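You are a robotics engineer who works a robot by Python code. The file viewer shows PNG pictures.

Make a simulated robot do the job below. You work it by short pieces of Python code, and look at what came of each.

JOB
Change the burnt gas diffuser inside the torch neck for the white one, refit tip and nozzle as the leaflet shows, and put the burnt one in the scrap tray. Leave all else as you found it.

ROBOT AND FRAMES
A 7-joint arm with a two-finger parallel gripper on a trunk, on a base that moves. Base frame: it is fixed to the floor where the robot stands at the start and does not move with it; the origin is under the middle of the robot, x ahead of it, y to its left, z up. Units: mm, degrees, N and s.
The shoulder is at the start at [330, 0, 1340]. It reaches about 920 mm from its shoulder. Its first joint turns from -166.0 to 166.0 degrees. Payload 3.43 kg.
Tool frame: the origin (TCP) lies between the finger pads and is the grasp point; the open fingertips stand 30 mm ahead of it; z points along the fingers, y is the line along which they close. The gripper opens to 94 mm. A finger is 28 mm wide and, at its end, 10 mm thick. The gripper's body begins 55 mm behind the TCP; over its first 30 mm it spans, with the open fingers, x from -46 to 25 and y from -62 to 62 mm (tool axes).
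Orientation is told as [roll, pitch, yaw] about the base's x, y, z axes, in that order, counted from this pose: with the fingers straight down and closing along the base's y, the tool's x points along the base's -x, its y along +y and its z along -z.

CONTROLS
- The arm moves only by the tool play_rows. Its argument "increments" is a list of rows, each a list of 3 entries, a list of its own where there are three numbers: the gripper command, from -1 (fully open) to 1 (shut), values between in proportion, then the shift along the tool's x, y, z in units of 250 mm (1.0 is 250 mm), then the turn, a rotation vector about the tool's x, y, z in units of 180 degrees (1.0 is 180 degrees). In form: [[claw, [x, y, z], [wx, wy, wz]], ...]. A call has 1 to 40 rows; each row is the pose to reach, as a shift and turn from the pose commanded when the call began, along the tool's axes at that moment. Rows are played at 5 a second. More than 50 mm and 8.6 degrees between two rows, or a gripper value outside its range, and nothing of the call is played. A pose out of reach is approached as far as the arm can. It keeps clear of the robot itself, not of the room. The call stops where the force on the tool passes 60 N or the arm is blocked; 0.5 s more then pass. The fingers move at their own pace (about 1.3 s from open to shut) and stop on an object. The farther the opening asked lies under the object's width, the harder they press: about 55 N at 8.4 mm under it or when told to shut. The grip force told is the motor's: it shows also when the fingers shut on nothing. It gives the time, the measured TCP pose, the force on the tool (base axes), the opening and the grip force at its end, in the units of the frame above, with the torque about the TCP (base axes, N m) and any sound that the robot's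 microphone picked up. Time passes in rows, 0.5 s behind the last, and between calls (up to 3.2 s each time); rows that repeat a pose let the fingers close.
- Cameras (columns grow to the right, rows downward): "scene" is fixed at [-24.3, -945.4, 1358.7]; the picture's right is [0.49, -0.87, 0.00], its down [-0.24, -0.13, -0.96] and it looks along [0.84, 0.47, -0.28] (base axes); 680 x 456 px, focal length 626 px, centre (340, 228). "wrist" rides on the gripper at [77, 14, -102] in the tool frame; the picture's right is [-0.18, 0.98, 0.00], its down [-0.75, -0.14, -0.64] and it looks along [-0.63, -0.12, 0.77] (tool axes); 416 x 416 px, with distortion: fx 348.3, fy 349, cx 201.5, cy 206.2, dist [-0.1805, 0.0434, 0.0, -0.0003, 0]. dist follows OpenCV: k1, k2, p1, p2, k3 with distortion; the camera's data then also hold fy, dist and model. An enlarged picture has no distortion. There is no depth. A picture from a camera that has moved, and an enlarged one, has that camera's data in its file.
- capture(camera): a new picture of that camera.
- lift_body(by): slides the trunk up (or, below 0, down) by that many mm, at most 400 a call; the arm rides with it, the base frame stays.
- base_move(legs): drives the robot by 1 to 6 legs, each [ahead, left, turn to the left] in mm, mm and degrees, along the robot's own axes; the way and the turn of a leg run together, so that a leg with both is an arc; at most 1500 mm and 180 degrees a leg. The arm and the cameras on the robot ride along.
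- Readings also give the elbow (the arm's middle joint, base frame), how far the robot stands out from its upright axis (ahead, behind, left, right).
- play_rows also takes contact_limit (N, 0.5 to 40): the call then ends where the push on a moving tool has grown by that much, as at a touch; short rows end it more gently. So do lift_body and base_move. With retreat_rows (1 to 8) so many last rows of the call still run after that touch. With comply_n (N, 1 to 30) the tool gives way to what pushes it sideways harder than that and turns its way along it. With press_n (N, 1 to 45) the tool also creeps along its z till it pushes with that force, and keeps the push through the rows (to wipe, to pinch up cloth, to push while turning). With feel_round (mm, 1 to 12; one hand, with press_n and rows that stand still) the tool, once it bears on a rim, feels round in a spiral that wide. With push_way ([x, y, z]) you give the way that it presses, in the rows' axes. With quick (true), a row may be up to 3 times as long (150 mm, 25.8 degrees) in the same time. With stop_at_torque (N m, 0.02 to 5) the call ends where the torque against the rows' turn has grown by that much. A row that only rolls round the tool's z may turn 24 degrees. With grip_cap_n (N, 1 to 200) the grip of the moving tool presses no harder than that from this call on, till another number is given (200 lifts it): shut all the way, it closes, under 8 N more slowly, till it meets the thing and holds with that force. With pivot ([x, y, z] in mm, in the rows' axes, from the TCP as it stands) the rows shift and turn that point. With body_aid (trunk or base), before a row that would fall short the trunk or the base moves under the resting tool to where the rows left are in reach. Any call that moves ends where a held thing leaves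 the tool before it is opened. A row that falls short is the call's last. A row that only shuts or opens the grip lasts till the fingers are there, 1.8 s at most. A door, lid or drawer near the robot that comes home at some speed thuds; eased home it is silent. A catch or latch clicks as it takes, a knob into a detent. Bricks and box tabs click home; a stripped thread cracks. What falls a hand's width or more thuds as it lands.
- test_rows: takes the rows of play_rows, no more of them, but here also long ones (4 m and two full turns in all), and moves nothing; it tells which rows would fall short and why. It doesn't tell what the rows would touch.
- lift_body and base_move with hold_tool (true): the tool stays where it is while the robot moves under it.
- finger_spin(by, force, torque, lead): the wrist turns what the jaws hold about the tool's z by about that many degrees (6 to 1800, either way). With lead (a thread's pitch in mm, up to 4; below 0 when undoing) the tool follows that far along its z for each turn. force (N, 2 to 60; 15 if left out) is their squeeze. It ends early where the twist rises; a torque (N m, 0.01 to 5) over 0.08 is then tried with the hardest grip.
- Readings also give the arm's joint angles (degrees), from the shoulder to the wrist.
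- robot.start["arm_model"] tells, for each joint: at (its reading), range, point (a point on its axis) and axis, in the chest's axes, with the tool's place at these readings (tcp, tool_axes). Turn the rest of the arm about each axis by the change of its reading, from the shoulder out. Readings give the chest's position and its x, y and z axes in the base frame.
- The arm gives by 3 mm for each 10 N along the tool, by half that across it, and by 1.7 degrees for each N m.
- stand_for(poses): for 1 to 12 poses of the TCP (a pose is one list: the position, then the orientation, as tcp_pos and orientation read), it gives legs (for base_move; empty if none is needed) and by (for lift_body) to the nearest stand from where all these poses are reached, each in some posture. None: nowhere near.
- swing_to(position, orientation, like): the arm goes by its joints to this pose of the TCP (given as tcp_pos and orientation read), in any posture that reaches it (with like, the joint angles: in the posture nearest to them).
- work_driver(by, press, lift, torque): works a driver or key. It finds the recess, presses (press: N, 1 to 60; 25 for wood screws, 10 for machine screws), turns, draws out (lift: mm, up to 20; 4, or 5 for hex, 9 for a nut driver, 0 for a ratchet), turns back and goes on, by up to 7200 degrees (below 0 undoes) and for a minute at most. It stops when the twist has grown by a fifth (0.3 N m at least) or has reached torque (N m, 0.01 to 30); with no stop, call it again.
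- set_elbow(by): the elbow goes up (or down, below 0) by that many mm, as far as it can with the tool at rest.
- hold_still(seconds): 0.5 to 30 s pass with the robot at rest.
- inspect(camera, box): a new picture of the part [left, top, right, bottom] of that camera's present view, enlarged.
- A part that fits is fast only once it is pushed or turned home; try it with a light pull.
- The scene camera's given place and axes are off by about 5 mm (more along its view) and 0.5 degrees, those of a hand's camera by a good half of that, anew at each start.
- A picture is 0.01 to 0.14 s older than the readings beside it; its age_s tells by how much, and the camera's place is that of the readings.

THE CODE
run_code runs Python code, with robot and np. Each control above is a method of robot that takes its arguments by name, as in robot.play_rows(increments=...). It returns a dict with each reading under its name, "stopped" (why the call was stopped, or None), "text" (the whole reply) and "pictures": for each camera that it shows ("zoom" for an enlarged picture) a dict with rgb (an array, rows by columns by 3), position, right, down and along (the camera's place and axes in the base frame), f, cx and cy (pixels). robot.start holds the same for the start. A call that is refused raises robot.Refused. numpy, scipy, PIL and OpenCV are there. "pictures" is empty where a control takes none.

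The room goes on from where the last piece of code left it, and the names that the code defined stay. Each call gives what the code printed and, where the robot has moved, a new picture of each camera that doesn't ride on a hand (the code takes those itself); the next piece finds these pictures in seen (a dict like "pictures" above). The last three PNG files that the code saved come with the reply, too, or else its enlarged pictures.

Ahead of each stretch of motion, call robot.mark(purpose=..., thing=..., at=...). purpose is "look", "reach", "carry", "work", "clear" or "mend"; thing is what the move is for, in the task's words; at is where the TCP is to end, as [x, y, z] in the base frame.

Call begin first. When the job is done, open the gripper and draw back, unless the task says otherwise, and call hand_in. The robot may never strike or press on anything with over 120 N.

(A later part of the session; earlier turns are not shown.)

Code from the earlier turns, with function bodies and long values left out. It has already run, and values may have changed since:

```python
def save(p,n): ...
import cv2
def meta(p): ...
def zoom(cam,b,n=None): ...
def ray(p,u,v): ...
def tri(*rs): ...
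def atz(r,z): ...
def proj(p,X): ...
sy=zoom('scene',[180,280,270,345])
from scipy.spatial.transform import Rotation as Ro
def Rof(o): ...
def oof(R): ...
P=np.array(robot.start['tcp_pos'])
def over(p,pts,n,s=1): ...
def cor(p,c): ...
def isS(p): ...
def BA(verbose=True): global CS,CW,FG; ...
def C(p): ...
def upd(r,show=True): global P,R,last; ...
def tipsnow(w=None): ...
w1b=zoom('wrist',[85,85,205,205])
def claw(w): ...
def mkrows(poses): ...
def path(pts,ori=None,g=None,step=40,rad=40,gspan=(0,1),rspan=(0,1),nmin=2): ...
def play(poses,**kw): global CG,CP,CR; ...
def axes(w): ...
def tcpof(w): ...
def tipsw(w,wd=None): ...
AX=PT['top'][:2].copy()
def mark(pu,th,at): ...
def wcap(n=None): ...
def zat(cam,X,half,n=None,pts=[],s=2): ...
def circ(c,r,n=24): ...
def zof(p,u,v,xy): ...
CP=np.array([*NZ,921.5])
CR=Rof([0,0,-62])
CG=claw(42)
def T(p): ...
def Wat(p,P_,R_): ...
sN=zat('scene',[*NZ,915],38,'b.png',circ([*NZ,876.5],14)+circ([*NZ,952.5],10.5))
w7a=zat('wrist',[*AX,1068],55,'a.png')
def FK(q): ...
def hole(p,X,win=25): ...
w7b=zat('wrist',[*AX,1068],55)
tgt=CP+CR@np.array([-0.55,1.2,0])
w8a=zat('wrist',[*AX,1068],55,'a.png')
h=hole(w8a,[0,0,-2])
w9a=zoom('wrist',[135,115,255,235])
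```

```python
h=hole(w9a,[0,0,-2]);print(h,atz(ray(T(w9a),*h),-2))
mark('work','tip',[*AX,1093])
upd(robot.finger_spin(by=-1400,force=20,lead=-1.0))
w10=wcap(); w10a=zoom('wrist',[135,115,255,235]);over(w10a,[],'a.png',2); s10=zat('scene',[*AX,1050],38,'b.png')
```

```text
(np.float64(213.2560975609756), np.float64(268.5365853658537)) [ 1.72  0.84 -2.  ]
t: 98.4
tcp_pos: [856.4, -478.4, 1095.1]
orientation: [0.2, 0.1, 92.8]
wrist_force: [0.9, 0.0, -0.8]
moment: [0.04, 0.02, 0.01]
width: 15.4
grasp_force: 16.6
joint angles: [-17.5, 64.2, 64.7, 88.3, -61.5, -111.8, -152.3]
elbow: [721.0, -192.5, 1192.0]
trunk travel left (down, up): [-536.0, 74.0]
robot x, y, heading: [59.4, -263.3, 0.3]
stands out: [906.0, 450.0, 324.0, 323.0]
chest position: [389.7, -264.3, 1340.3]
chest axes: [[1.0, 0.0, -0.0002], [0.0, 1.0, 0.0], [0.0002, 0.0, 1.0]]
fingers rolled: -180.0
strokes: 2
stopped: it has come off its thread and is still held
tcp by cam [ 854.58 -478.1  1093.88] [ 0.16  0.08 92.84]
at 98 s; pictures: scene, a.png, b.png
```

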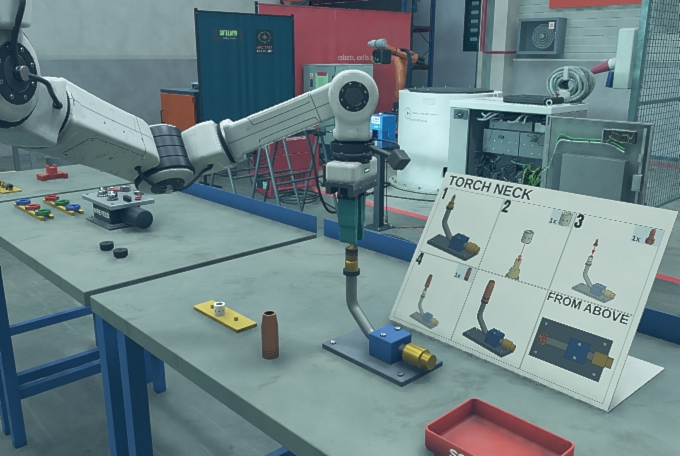

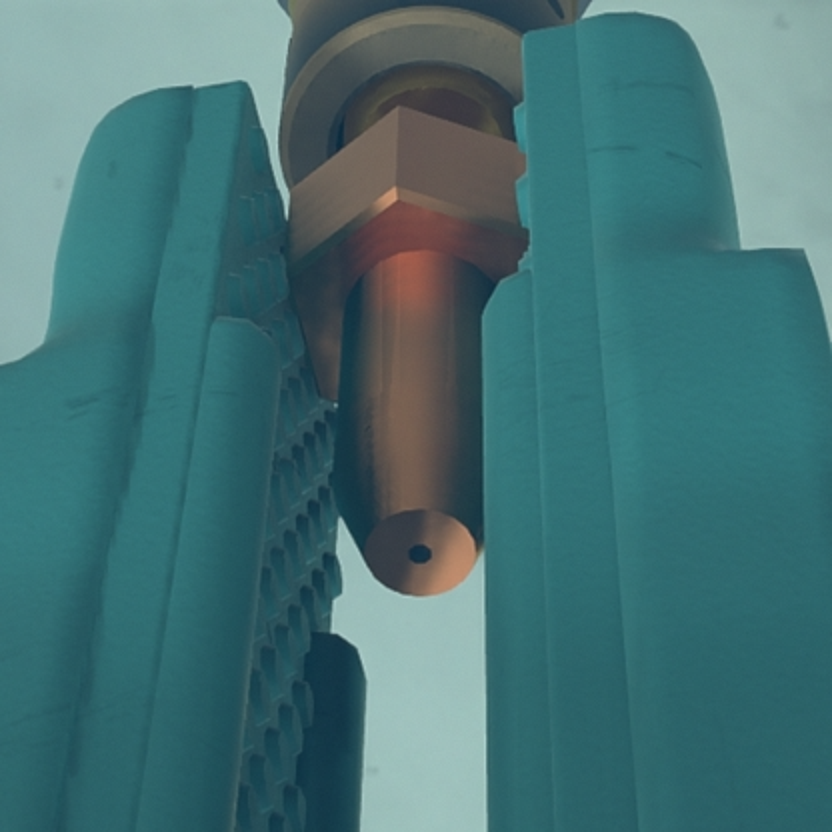

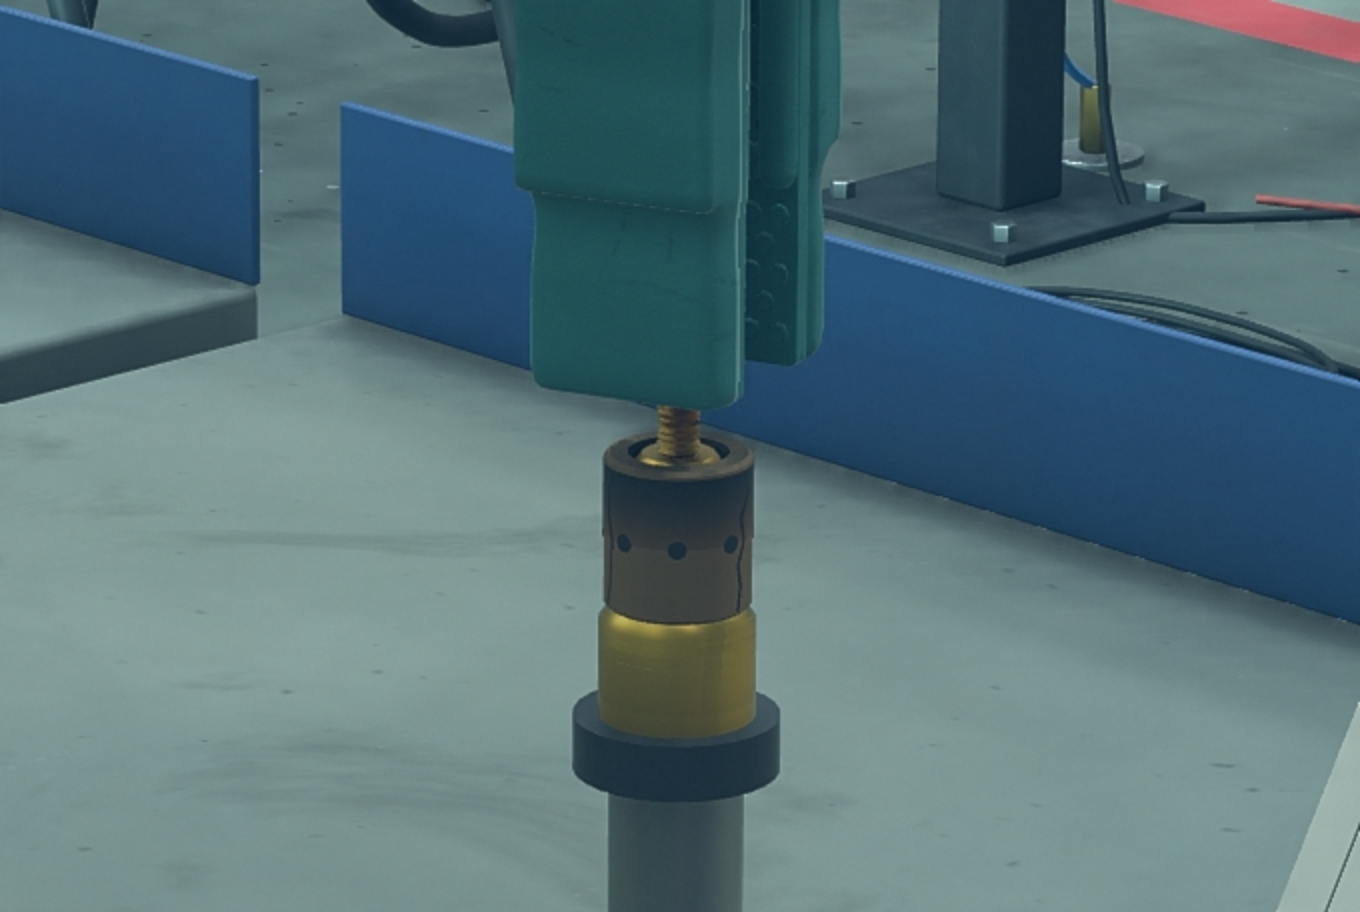

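```python
h=hole(w10a,[0,0,-2]);print(h,atz(ray(T(w10a),*h),-2))
def path(pts,ori=None,g=None,step=40,rad=40,gspan=(0,1),rspan=(0,1),nmin=2,lin=0.1):
    W=[CP]+[np.array(p,float) for p in pts];D=[W[0]]
    for i in range(1,len(W)-1):
        a,b,c=W[i-1],W[i],W[i+1];la,lc=np.linalg.norm(a-b),np.linalg.norm(c-b)
        r_=rad[i-1] if hasattr(rad,'__len__') else rad
        p0=b+(a-b)/la*min(r_,la/2 if i>1 else la);p2=b+(c-b)/lc*min(r_,lc/2 if i<len(W)-2 else lc)
        D+=[(1-t)**2*p0+2*t*(1-t)*b+t*t*p2 for t in np.linspace(0,1,15)]
    D.append(W[-1]);D=np.array(D);s=np.r_[0,np.cumsum(np.linalg.norm(np.diff(D,axis=0),axis=1)+1e-9)]
    rv=Ro.from_matrix(CR.T@(CR if ori is None else Rof(ori))).as_rotvec();g=CG if g is None else g
    def trap(t,a=.15): return np.where(t<a,t*t/(2*a),np.where(t>1-a,1-a-(1-t)**2/(2*a),t-a/2))/(1-a)
    for n in range(nmin,41):
        t=np.arange(1,n+1)/n;u=lin*t+(1-lin)*(3*t*t-2*t**3)
        ur=trap(np.clip((t-rspan[0])/(rspan[1]-rspan[0]),0,1));ug=np.clip((u-gspan[0])/(gspan[1]-gspan[0]),0,1)
        if np.diff(np.r_[0,u]).max()*s[-1]<=step and np.diff(np.r_[0,ur]).max()*np.degrees(np.linalg.norm(rv))<=8.4: break
    return [(np.array([np.interp(a*s[-1],s,D[:,k]) for k in range(3)]),CR@Ro.from_rotvec(rv*b).as_matrix(),CG+(g-CG)*c) for a,b,c in zip(u,ur,ug)]
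def down(dist,lim,st=1.5,**kw):
    global CP,CR
    p0,r0=CP.copy(),CR.copy()
    r=play([(p0+[0,0,-dz],r0,CG) for dz in np.arange(st,dist+1e-6,st)],contact_limit=lim,**kw)
    if r['stopped']: CP=np.array([p0[0],p0[1],P[2]-.3]);CR=r0
    return r
CP=np.array([AX[0]+.3,AX[1]+.3,1094.3]);CR=Rof([.07,.07,92.8]);CG=1.0
TP=np.array([850.,-355.])
ps=path([[CP[0],CP[1],1145],[*TP,1105],[*TP,916]],[0,0,-62],step=35,rad=[30,70],rspan=(.05,.93))
print(len(ps),robot.test_rows(increments=mkrows(ps))['text']); print(np.array([p[0] for p in ps]))
mark('carry','tip',[*TP,909])
play(ps,grip_cap_n=25)
w11=wcap(); w11a=zoom('wrist',[135,115,255,235]);over(w11a,[],'a.png',2); s11=zat('scene',[*TP,890],38,'b.png',circ([*TP,877],9)); s11t=zat('scene',[*AX,1050],38,'c.png')
h=hole(w11a,[0,0,-2]);print(h,atz(ray(T(w11a),*h),-2))
```

```text
(np.float64(209.48717948717947), np.float64(276.88461538461536)) [ 0.68  0.22 -2.  ]
25 every row is in reach
[[ 855.93 -479.54 1097.07]
 [ 855.93 -479.54 1102.53]
 [ 855.93 -479.54 1110.45]
 [ 855.91 -479.22 1120.57]
 [ 855.73 -475.5  1131.96]
 [ 855.17 -463.6  1137.92]
 [ 854.45 -448.59 1135.06]
 [ 853.7  -432.72 1129.96]
 [ 852.9  -415.88 1124.49]
 [ 852.09 -398.88 1117.2 ]
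 [ 851.34 -383.16 1106.41]
 [ 850.72 -370.22 1091.94]
 [ 850.31 -361.41 1074.5 ]
 [ 850.08 -356.58 1055.67]
 [ 850.   -355.05 1036.62]
 [ 850.   -355.   1018.08]
 [ 850.   -355.   1000.35]
 [ 850.   -355.    983.67]
 [ 850.   -355.    968.28]
 [ 850.   -355.    954.4 ]
 [ 850.   -355.    942.28]
 [ 850.   -355.    932.15]
 [ 850.   -355.    924.23]
 [ 850.   -355.    918.77]
 [ 850.   -355.    916.  ]]
t: 103.7
tcp_pos: [851.5, -353.3, 915.6]
orientation: [-0.3, 0.2, -62.0]
wrist_force: [-0.2, 0.0, 0.0]
moment: [-0.01, 0.02, -0.02]
width: 15.3
grasp_force: 21.2
joint angles: [-37.9, 69.8, 102.2, 86.8, -70.3, -77.5, 8.8]
elbow: [681.7, -81.1, 1206.5]
joints allow a turn about the tool's z of: [160.0, -220.0]
trunk travel left (down, up): [-536.0, 74.0]
robot x, y, heading: [59.4, -263.3, 0.3]
stands out: [895.0, 450.0, 324.0, 323.0]
chest position: [389.7, -264.3, 1340.5]
chest axes: [[1.0, 0.0, -0.0002], [0.0, 1.0, 0.0], [0.0002, 0.0, 1.0]]
cmd [ 850. -355.  916.] [  0.   0. -62.] stopped None
tcp by cam [ 849.47 -354.69  914.95] [ -0.43  -0.   -62.02]
(np.float64(210.29012345679013), np.float64(277.41358024691357)) [ 0.59  0.3  -2.  ]
at 104 s; pictures: scene, a.png, b.png, c.png
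```

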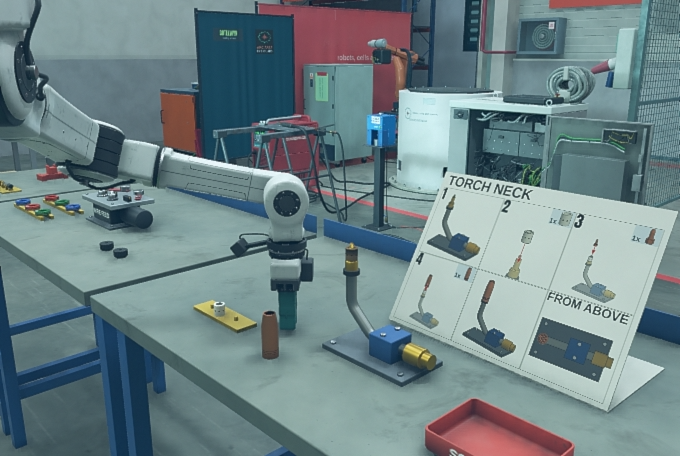

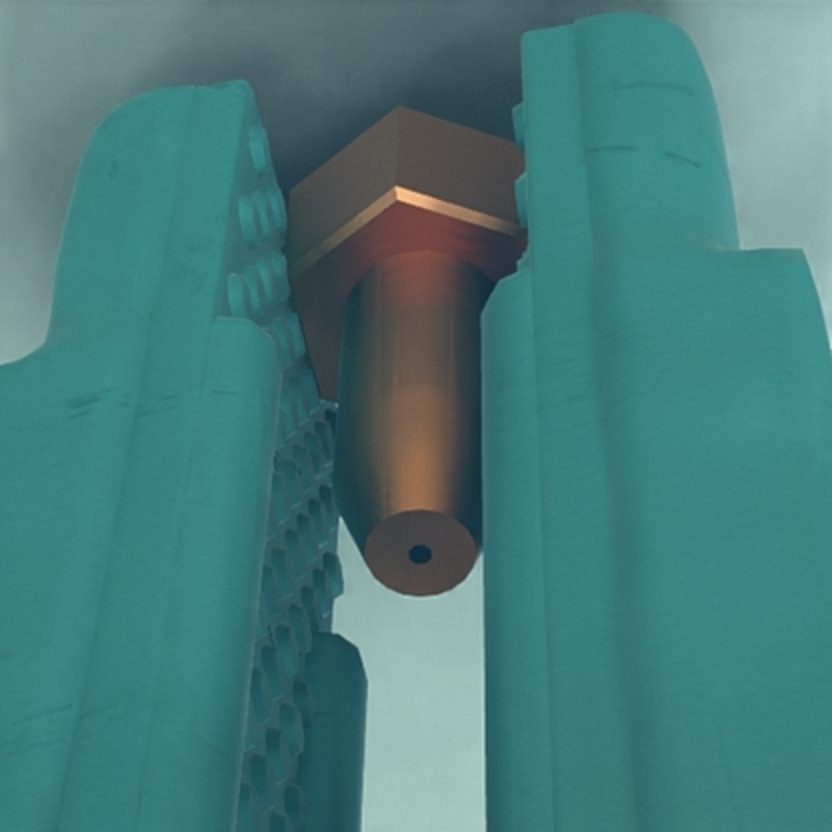

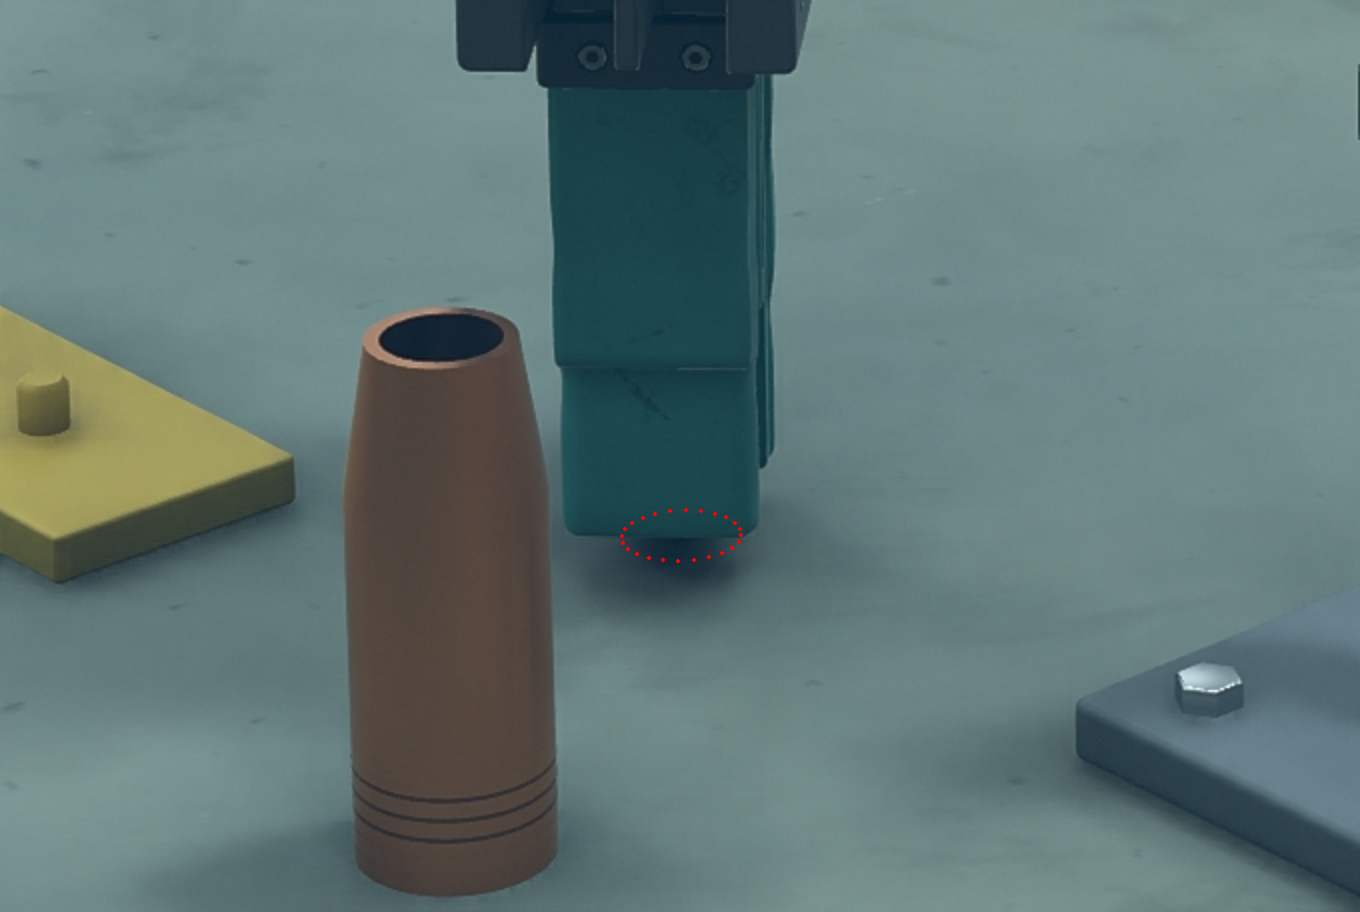

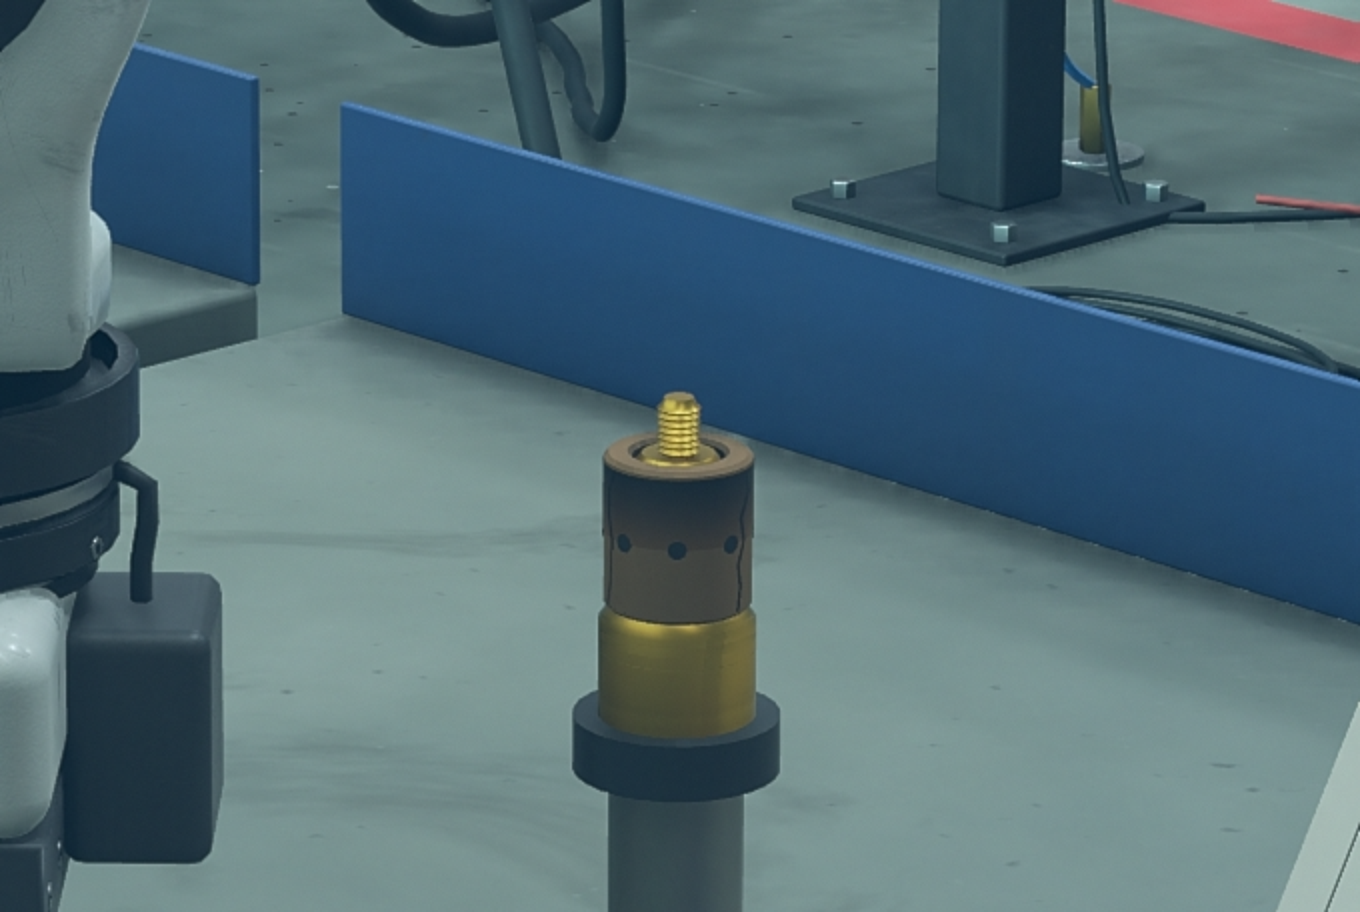

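```python
CR=Rof([-.3,.08,-62]);p0=CP.copy();r0=Rof([0,0,-62])
r=play([(p0+[0,0,-dz],r0,CG) for dz in np.r_[2,4,np.arange(5,14,1)]],contact_limit=3)
if r['stopped']: CP=np.array([p0[0],p0[1],P[2]]);CR=r0
w12=wcap(); w12a=zoom('wrist',[135,115,255,235]);over(w12a,[],'a.png',2); s12=zat('scene',[*TP,890],38,'b.png',circ([*TP,877],9))
h=hole(w12a,[0,0,-2]);print(h,atz(ray(T(w12a),*h),-2))
```

```text
t: 105.3
tcp_pos: [849.8, -354.4, 911.6]
orientation: [0.2, 0.1, -62.1]
wrist_force: [-0.1, -0.8, 1.9]
moment: [-0.02, 0.01, 0.02]
width: 15.3
grasp_force: 21.4
joint angles: [-37.7, 69.4, 102.4, 86.6, -69.5, -77.2, 8.4]
elbow: [682.2, -84.0, 1202.9]
joints allow a turn about the tool's z of: [160.0, -220.0]
trunk travel left (down, up): [-536.0, 74.0]
robot x, y, heading: [59.4, -263.3, 0.3]
stands out: [894.0, 450.0, 324.0, 323.0]
chest position: [389.6, -264.2, 1340.6]
chest axes: [[1.0, 0.0, -0.0002], [0.0, 1.0, -0.0001], [0.0002, 0.0001, 1.0]]
stopped in row 5: the force on the tool changed by as much as was asked; the commanded pose now lies on the row's line, as far along as the tool got
cmd [ 850. -355.  903.] [  0.   0. -62.] stopped stopped in row 5: the force on the tool changed by as much as was asked; the commanded pose now lies on the row's line, as far along as the tool got
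tcp by cam [ 849.59 -355.75  912.76] [  0.14   0.1  -62.  ]
(np.float64(210.19135802469137), np.float64(277.35185185185185)) [ 0.6   0.29 -2.  ]
at 105 s; pictures: scene, a.png, b.png
```

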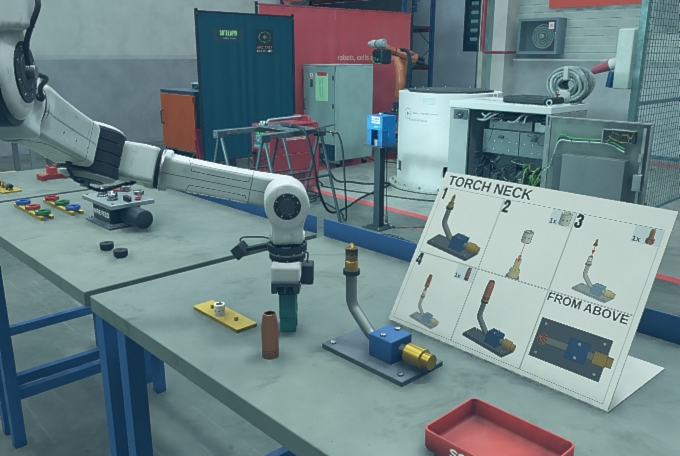

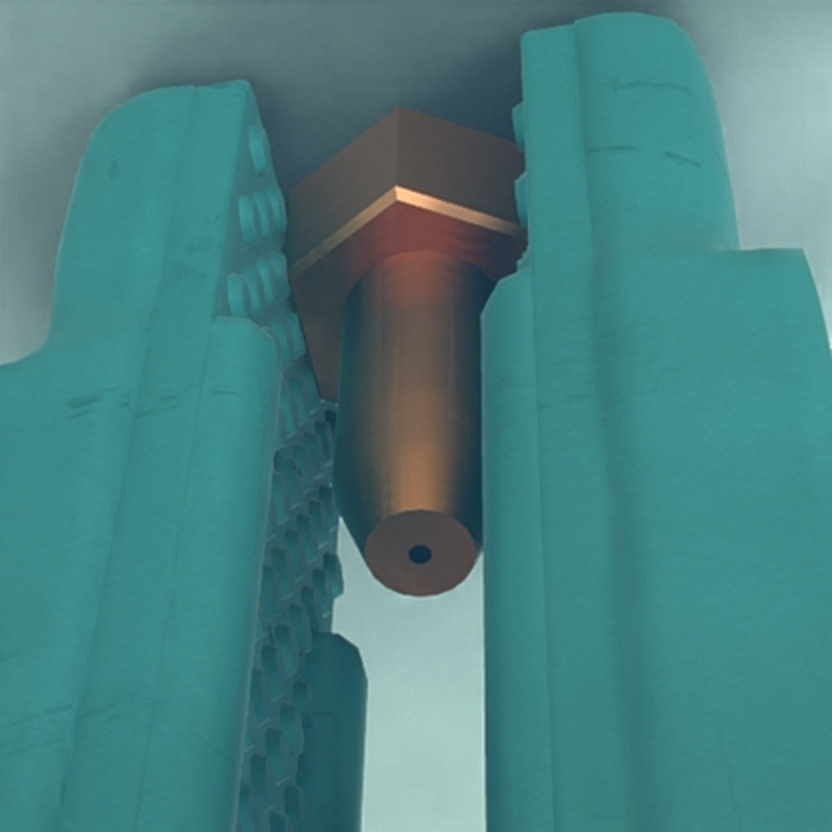

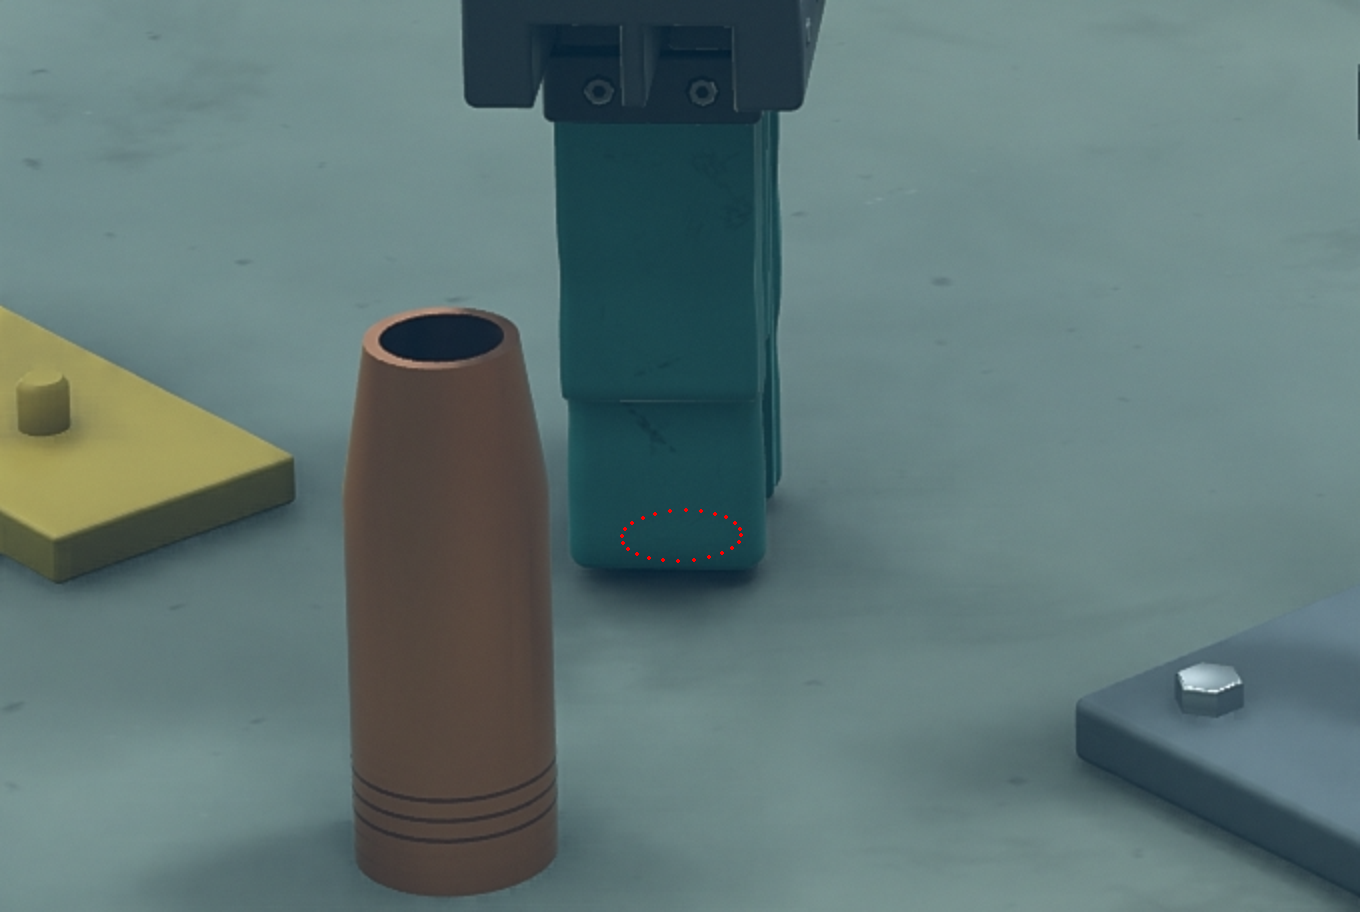

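```python
CP=np.array([850,-355,911.0]);CR=Rof([.1,.07,-62]);TPZ=911.3
mark('clear','tip',[*TP,990])
play([(CP.copy(),CR,claw(36))])
w13a=zoom('wrist',[135,115,255,235]);h=hole(w13a,[0,0,-2]);print(h,atz(ray(T(w13a),*h),-2))
ps=path([[*TP,1110],[*AX,1140],[*AX,1065]],[0,0,-62],step=38,rad=[70,35])
print(np.array([p[0] for p in ps]))
mark('reach','burnt diffuser',[*AX,1065])
play(ps)
w14=wcap(); w14a=zoom('wrist',[135,105,255,225]);over(w14a,[],'a.png',2); s14=zat('scene',[*AX,1050],38,'b.png'); s14t=zat('scene',[*TP,890],38,'c.png')
```

```text
t: 106.2
tcp_pos: [850.0, -354.3, 911.1]
orientation: [0.2, 0.1, -62.1]
wrist_force: [0.6, -0.4, 0.4]
mean force: [-0.12, -0.11, 0.45]
moment: [0.04, 0.0, -0.02]
width: 36.5
grasp_force: 0.1
joint angles: [-37.7, 69.4, 102.4, 86.5, -69.5, -77.2, 8.5]
elbow: [682.2, -84.0, 1202.9]
joints allow a turn about the tool's z of: [160.0, -220.0]
trunk travel left (down, up): [-536.0, 74.0]
robot x, y, heading: [59.4, -263.3, 0.3]
stands out: [894.0, 450.0, 324.0, 323.0]
chest position: [389.7, -264.3, 1340.5]
chest axes: [[1.0, 0.0, -0.0002], [0.0, 1.0, -0.0001], [0.0002, 0.0001, 1.0]]
cmd [ 850. -355.  911.] [  0.1    0.07 -62.  ] stopped None
(np.float64(208.5), np.float64(279.5)) [ 0.34  0.05 -2.  ]
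[[ 850.   -355.    918.43]
 [ 850.   -355.    934.53]
 [ 850.   -355.    957.84]
 [ 850.   -355.    986.93]
 [ 850.   -355.   1020.35]
 [ 850.05 -356.04 1056.61]
 [ 850.58 -367.9  1092.1 ]
 [ 851.83 -395.57 1117.03]
 [ 853.38 -430.02 1128.03]
 [ 854.86 -462.8  1132.9 ]
 [ 855.61 -479.43 1111.82]
 [ 855.63 -479.84 1088.53]
 [ 855.63 -479.84 1072.43]
 [ 855.63 -479.84 1065.  ]]
t: 109.4
tcp_pos: [856.4, -478.2, 1065.2]
orientation: [0.1, -0.2, -61.8]
wrist_force: [-0.5, 0.4, 0.3]
moment: [-0.02, 0.02, -0.02]
width: 36.5
grasp_force: 0.0
joint angles: [-21.2, 80.7, 90.2, 86.7, -80.6, -89.0, -3.7]
elbow: [743.6, -165.8, 1281.1]
joints allow a turn about the tool's z of: [170.0, -170.0]
trunk travel left (down, up): [-536.0, 74.0]
robot x, y, heading: [59.4, -263.3, 0.3]
stands out: [900.0, 450.0, 324.0, 323.0]
chest position: [389.7, -264.4, 1340.4]
chest axes: [[1.0, -0.0001, -0.0002], [0.0001, 1.0, 0.0], [0.0002, 0.0, 1.0]]
cmd [ 855.63 -479.84 1065.  ] [  0.   0. -62.] stopped None
tcp by cam [ 856.   -478.95 1063.63] [  0.    -0.15 -61.99]
at 109 s; pictures: scene, a.png, b.png, c.png
```

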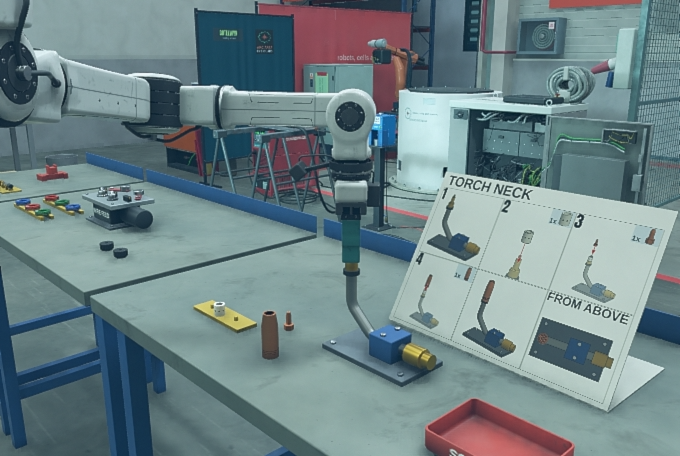

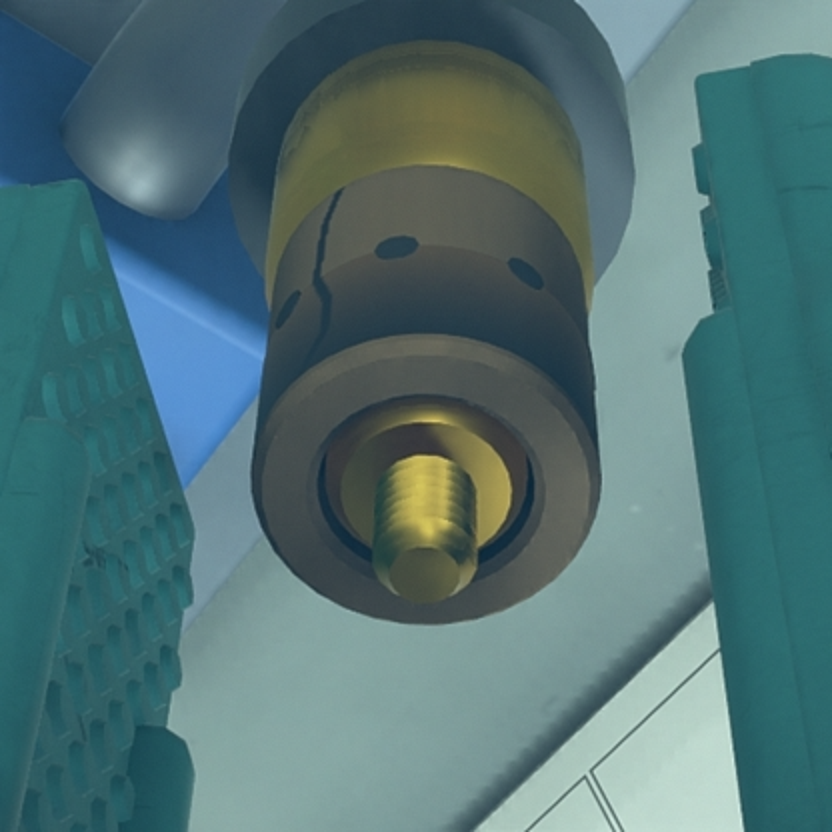

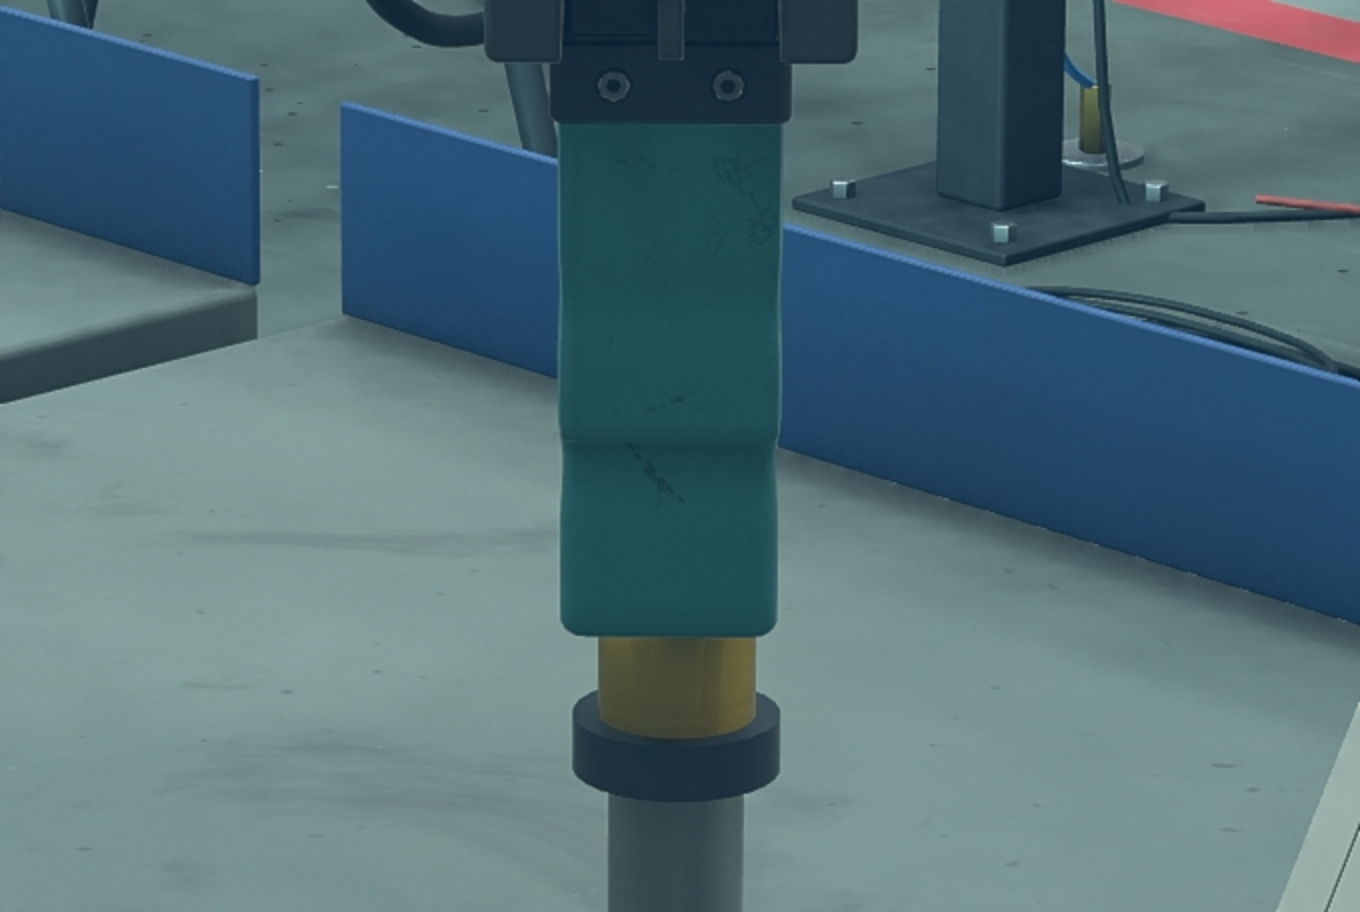

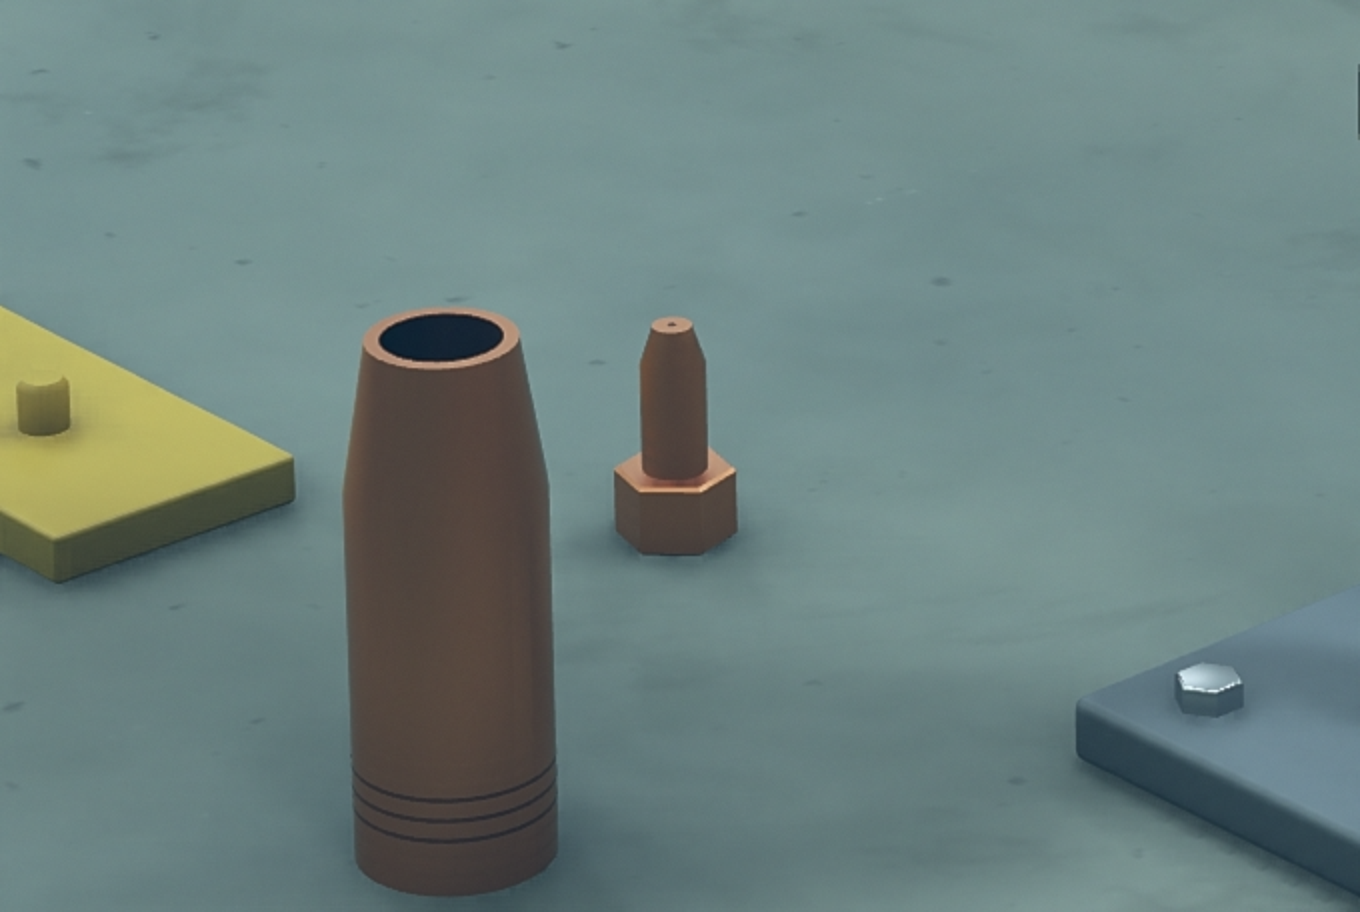

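```python
print('stud top',zof(s11t,679/2,396/2,AX))
st=atz(ray(T(w14a),424/2,575/2),4.3);df=atz(ray(T(w14a),426/2,484/2),13);print(st,df)
tr=np.array([atz(ray(C(w1b),u/2,v/2),905) for u,v in [(52,142),(742,226),(697,632),(85,566)]]);print(tr);TR=tr.mean(0)[:2]+[3,10];print(TR)
tgt=CP+CR@np.array([-1.0,float(np.clip(df[1]-.25,-1,1)),0])
mark('reach','burnt diffuser',tgt)
play([(tgt,CR,claw(30)),(tgt,CR,1.0)],grip_cap_n=14)
w15a=zoom('wrist',[135,105,255,225]);over(w15a,[],'a.png',2); s15=zat('scene',[*AX,1050],38)
DZ=CP.copy()
if 18<last['width']<22:
    ps=path([[CP[0],CP[1],1145],[*TR,1070],[*TR,926]],step=38,rad=[38,100])
    tt=robot.test_rows(increments=mkrows(ps))['text'];print(tt);print(np.array([p[0] for p in ps]))
    mark('carry','burnt diffuser',[*TR,917])
    play(ps)
    w16=wcap('b.png'); s16=zat('scene',[*AX,1050],38,'c.png')
```

```text
stud top [ 855.53 -479.67 1058.62]
[-0.79  0.11  4.3 ] [-0.59  0.12 13.  ]
[[ 591.04 -842.18  905.  ]
 [ 636.33 -699.39  905.  ]
 [ 741.19 -731.97  905.  ]
 [ 695.45 -876.16  905.  ]]
[ 669.   -777.42]
t: 111.1
tcp_pos: [857.3, -480.8, 1064.8]
orientation: [0.1, -0.2, -61.8]
wrist_force: [-0.6, 0.3, 0.7]
moment: [0.01, 0.02, 0.03]
width: 20.2
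grasp_force: 9.4
joint angles: [-21.0, 80.7, 90.1, 86.5, -80.6, -89.1, -3.6]
elbow: [745.0, -168.9, 1281.9]
joints allow a turn about the tool's z of: [170.0, -170.0]
trunk travel left (down, up): [-536.0, 74.0]
robot x, y, heading: [59.4, -263.3, 0.3]
stands out: [901.0, 450.0, 324.0, 323.0]
chest position: [389.7, -264.3, 1340.4]
chest axes: [[1.0, 0.0, -0.0002], [0.0, 1.0, 0.0], [0.0002, 0.0, 1.0]]
cmd [ 855.98 -480.79 1065.  ] [  0.   0. -62.] stopped None
every row is in reach
[[ 855.98 -480.79 1070.73]
 [ 855.98 -480.79 1082.39]
 [ 855.98 -480.79 1099.36]
 [ 855.11 -482.17 1120.88]
 [ 845.86 -496.84 1137.84]
 [ 830.52 -521.19 1134.79]
 [ 813.85 -547.63 1128.1 ]
 [ 796.04 -575.88 1120.96]
 [ 777.42 -605.42 1113.49]
 [ 758.31 -635.74 1105.82]
 [ 739.04 -666.31 1098.09]
 [ 719.94 -696.61 1090.35]
 [ 701.94 -725.17 1078.93]
 [ 686.91 -749.01 1059.91]
 [ 676.63 -765.32 1034.63]
 [ 671.2  -773.94 1007.42]
 [ 669.23 -777.06  982.  ]
 [ 669.   -777.42  960.36]
 [ 669.   -777.42  943.39]
 [ 669.   -777.42  931.73]
 [ 669.   -777.42  926.  ]]
t: 115.6
tcp_pos: [671.2, -777.3, 927.1]
orientation: [0.1, -0.2, -61.8]
wrist_force: [-0.1, -0.7, 0.1]
moment: [-0.01, 0.0, 0.0]
width: 20.2
grasp_force: 9.9
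joint angles: [27.2, 70.8, 93.8, 57.7, -75.2, -76.7, -25.4]
elbow: [683.6, -455.7, 1216.2]
joints allow a turn about the tool's z of: [190.0, -150.0]
trunk travel left (down, up): [-536.0, 74.0]
robot x, y, heading: [59.4, -263.3, 0.3]
stands out: [728.0, 450.0, 324.0, 561.0]
chest position: [389.7, -264.5, 1340.4]
chest axes: [[1.0, 0.0, -0.0002], [0.0, 1.0, 0.0001], [0.0002, -0.0001, 1.0]]
cmd [ 669.   -777.42  926.  ] [  0.   0. -62.] stopped None
tcp by cam [ 671.09 -776.58  925.48] [  0.06  -0.12 -62.06]
at 116 s; pictures: scene, a.png, b.png, c.png
```

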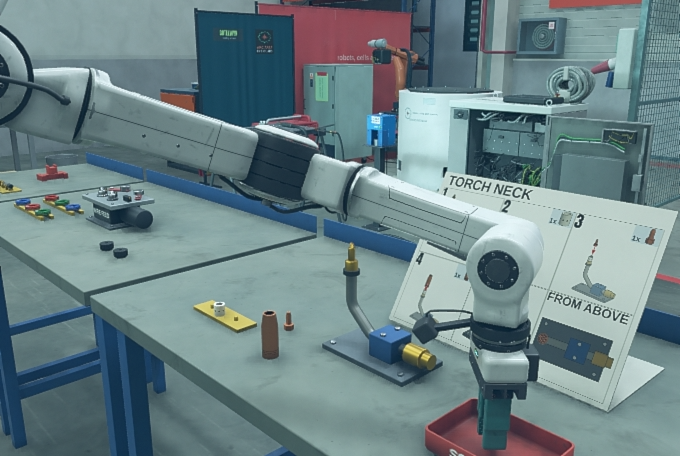

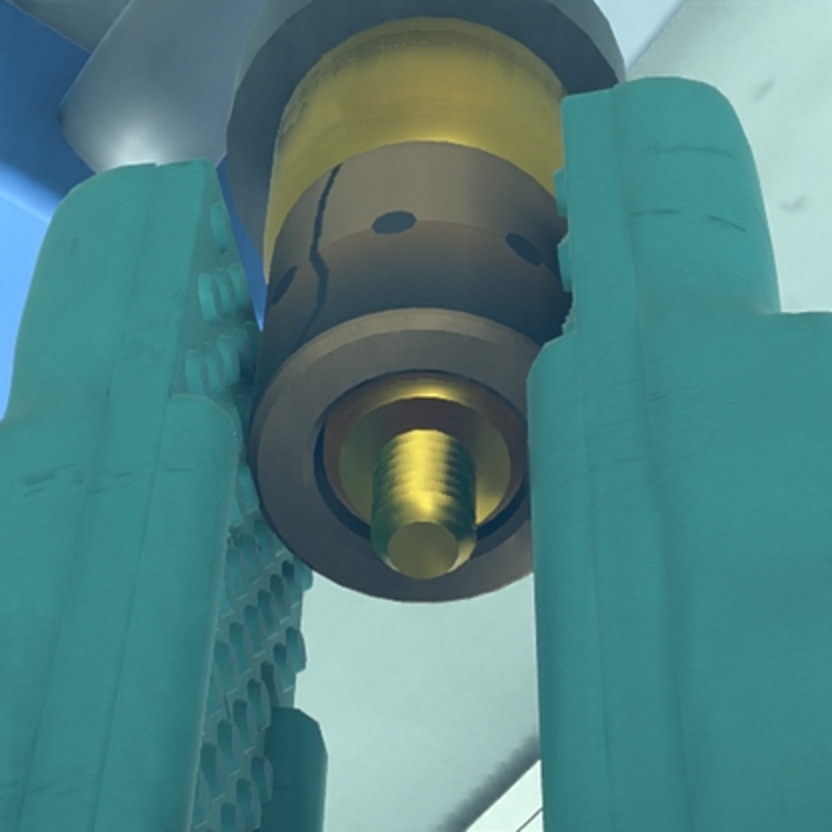

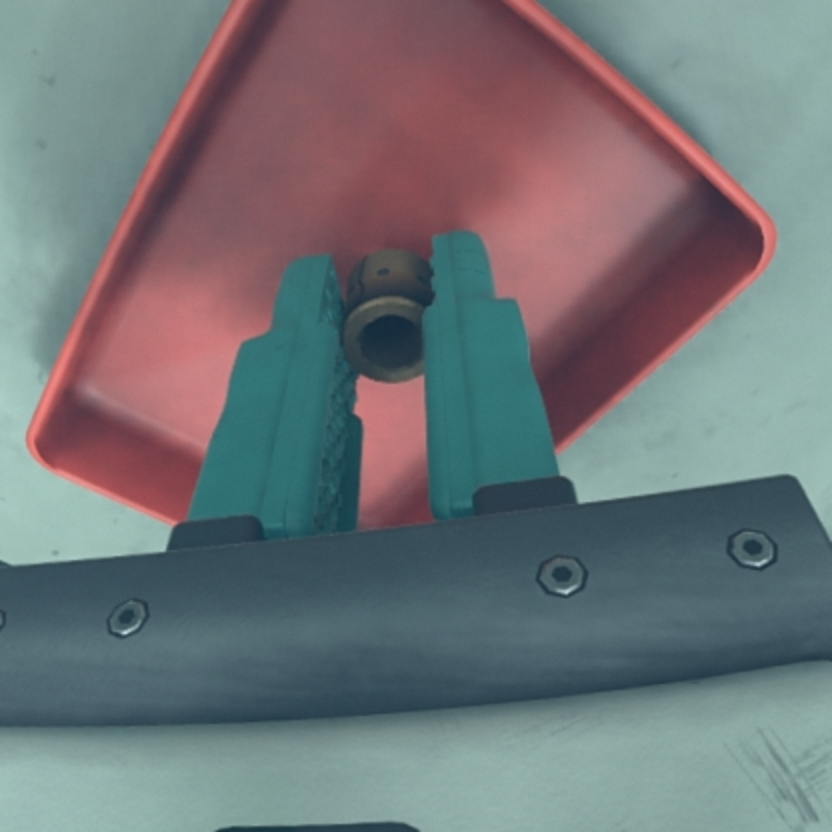

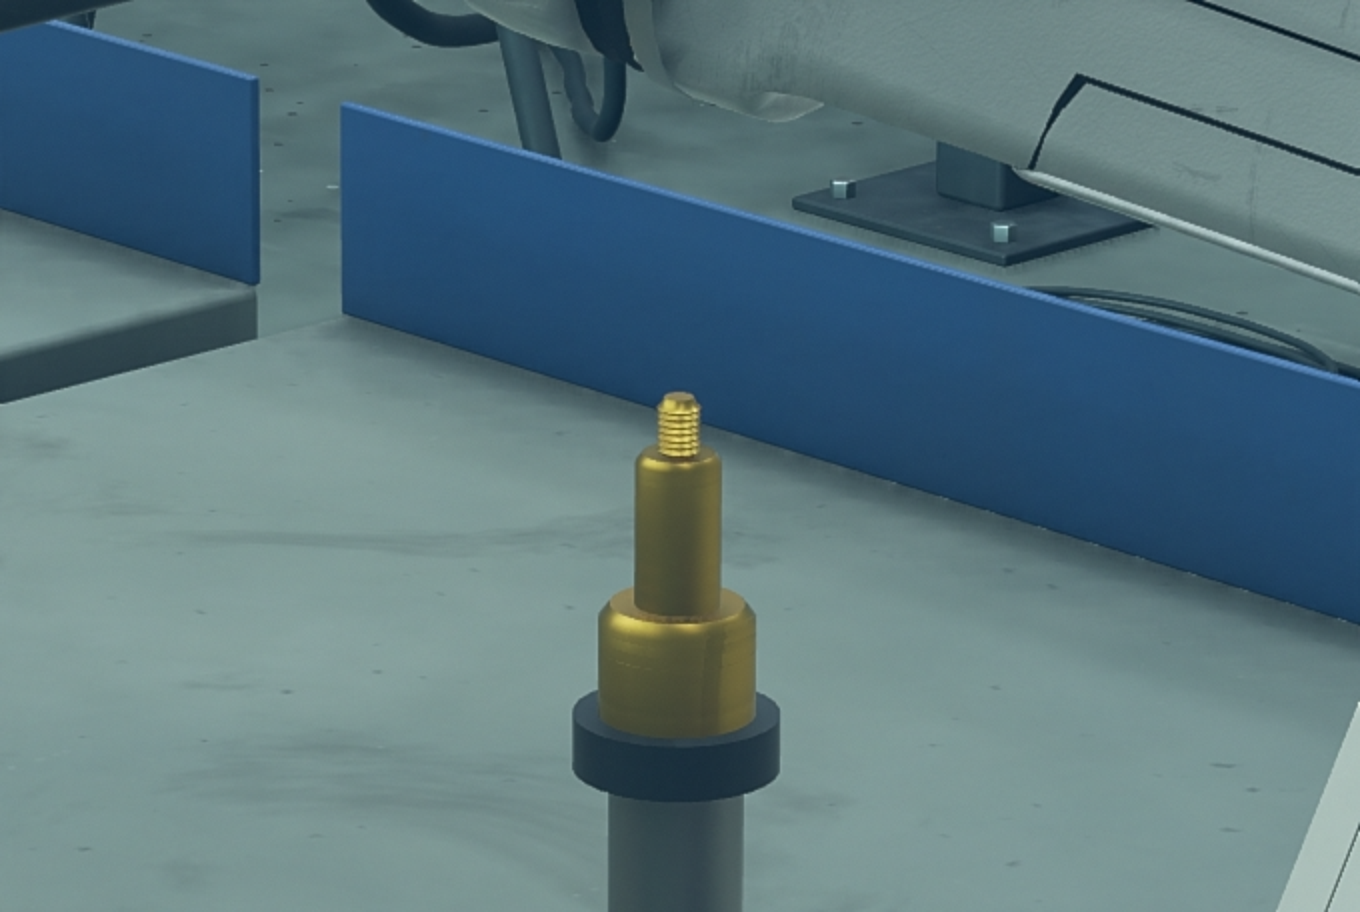

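```python
down(15,3)
print('tip ref',zof(s14t,672/2,324/2,[850,-354.7]))
for z in (905,906.5,908): print(atz(ray(C(sN),68/2,86/2),z))
print(atz(ray(C(sy),418,259),894),atz(ray(C(sy),251,174),894))
sW=zat('scene',[830,-220,897],25,'a.png')
```

```text
t: 117.8
tcp_pos: [670.7, -776.6, 917.8]
orientation: [0.1, -0.1, -61.8]
wrist_force: [0.3, 0.1, 1.2]
moment: [-0.04, 0.01, 0.0]
width: 20.2
grasp_force: 9.5
joint angles: [27.6, 69.9, 93.6, 56.6, -74.7, -76.1, -24.8]
elbow: [677.8, -457.3, 1209.4]
joints allow a turn about the tool's z of: [190.0, -150.0]
trunk travel left (down, up): [-536.0, 74.0]
robot x, y, heading: [59.4, -263.3, 0.3]
stands out: [727.0, 450.0, 324.0, 561.0]
chest position: [389.6, -264.4, 1340.5]
chest axes: [[1.0, 0.0, -0.0002], [0.0, 1.0, 0.0001], [0.0002, -0.0001, 1.0]]
stopped in row 8: the force on the tool changed by as much as was asked; the commanded pose now lies on the row's line, as far along as the tool got
cmd [ 669.   -777.42  911.  ] [  0.   0. -62.] stopped stopped in row 8: the force on the tool changed by as much as was asked; the commanded pose now lies on the row's line, as far along as the tool got
tip ref [ 849.76 -354.34  911.53]
[ 830.74 -210.77  905.  ]
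[ 827.95 -213.18  906.5 ]
[ 825.16 -215.58  908.  ]
[ 817.8  -259.86  894.  ] [ 841.35 -183.85  894.  ]
at 118 s; pictures: scene, a.png
```

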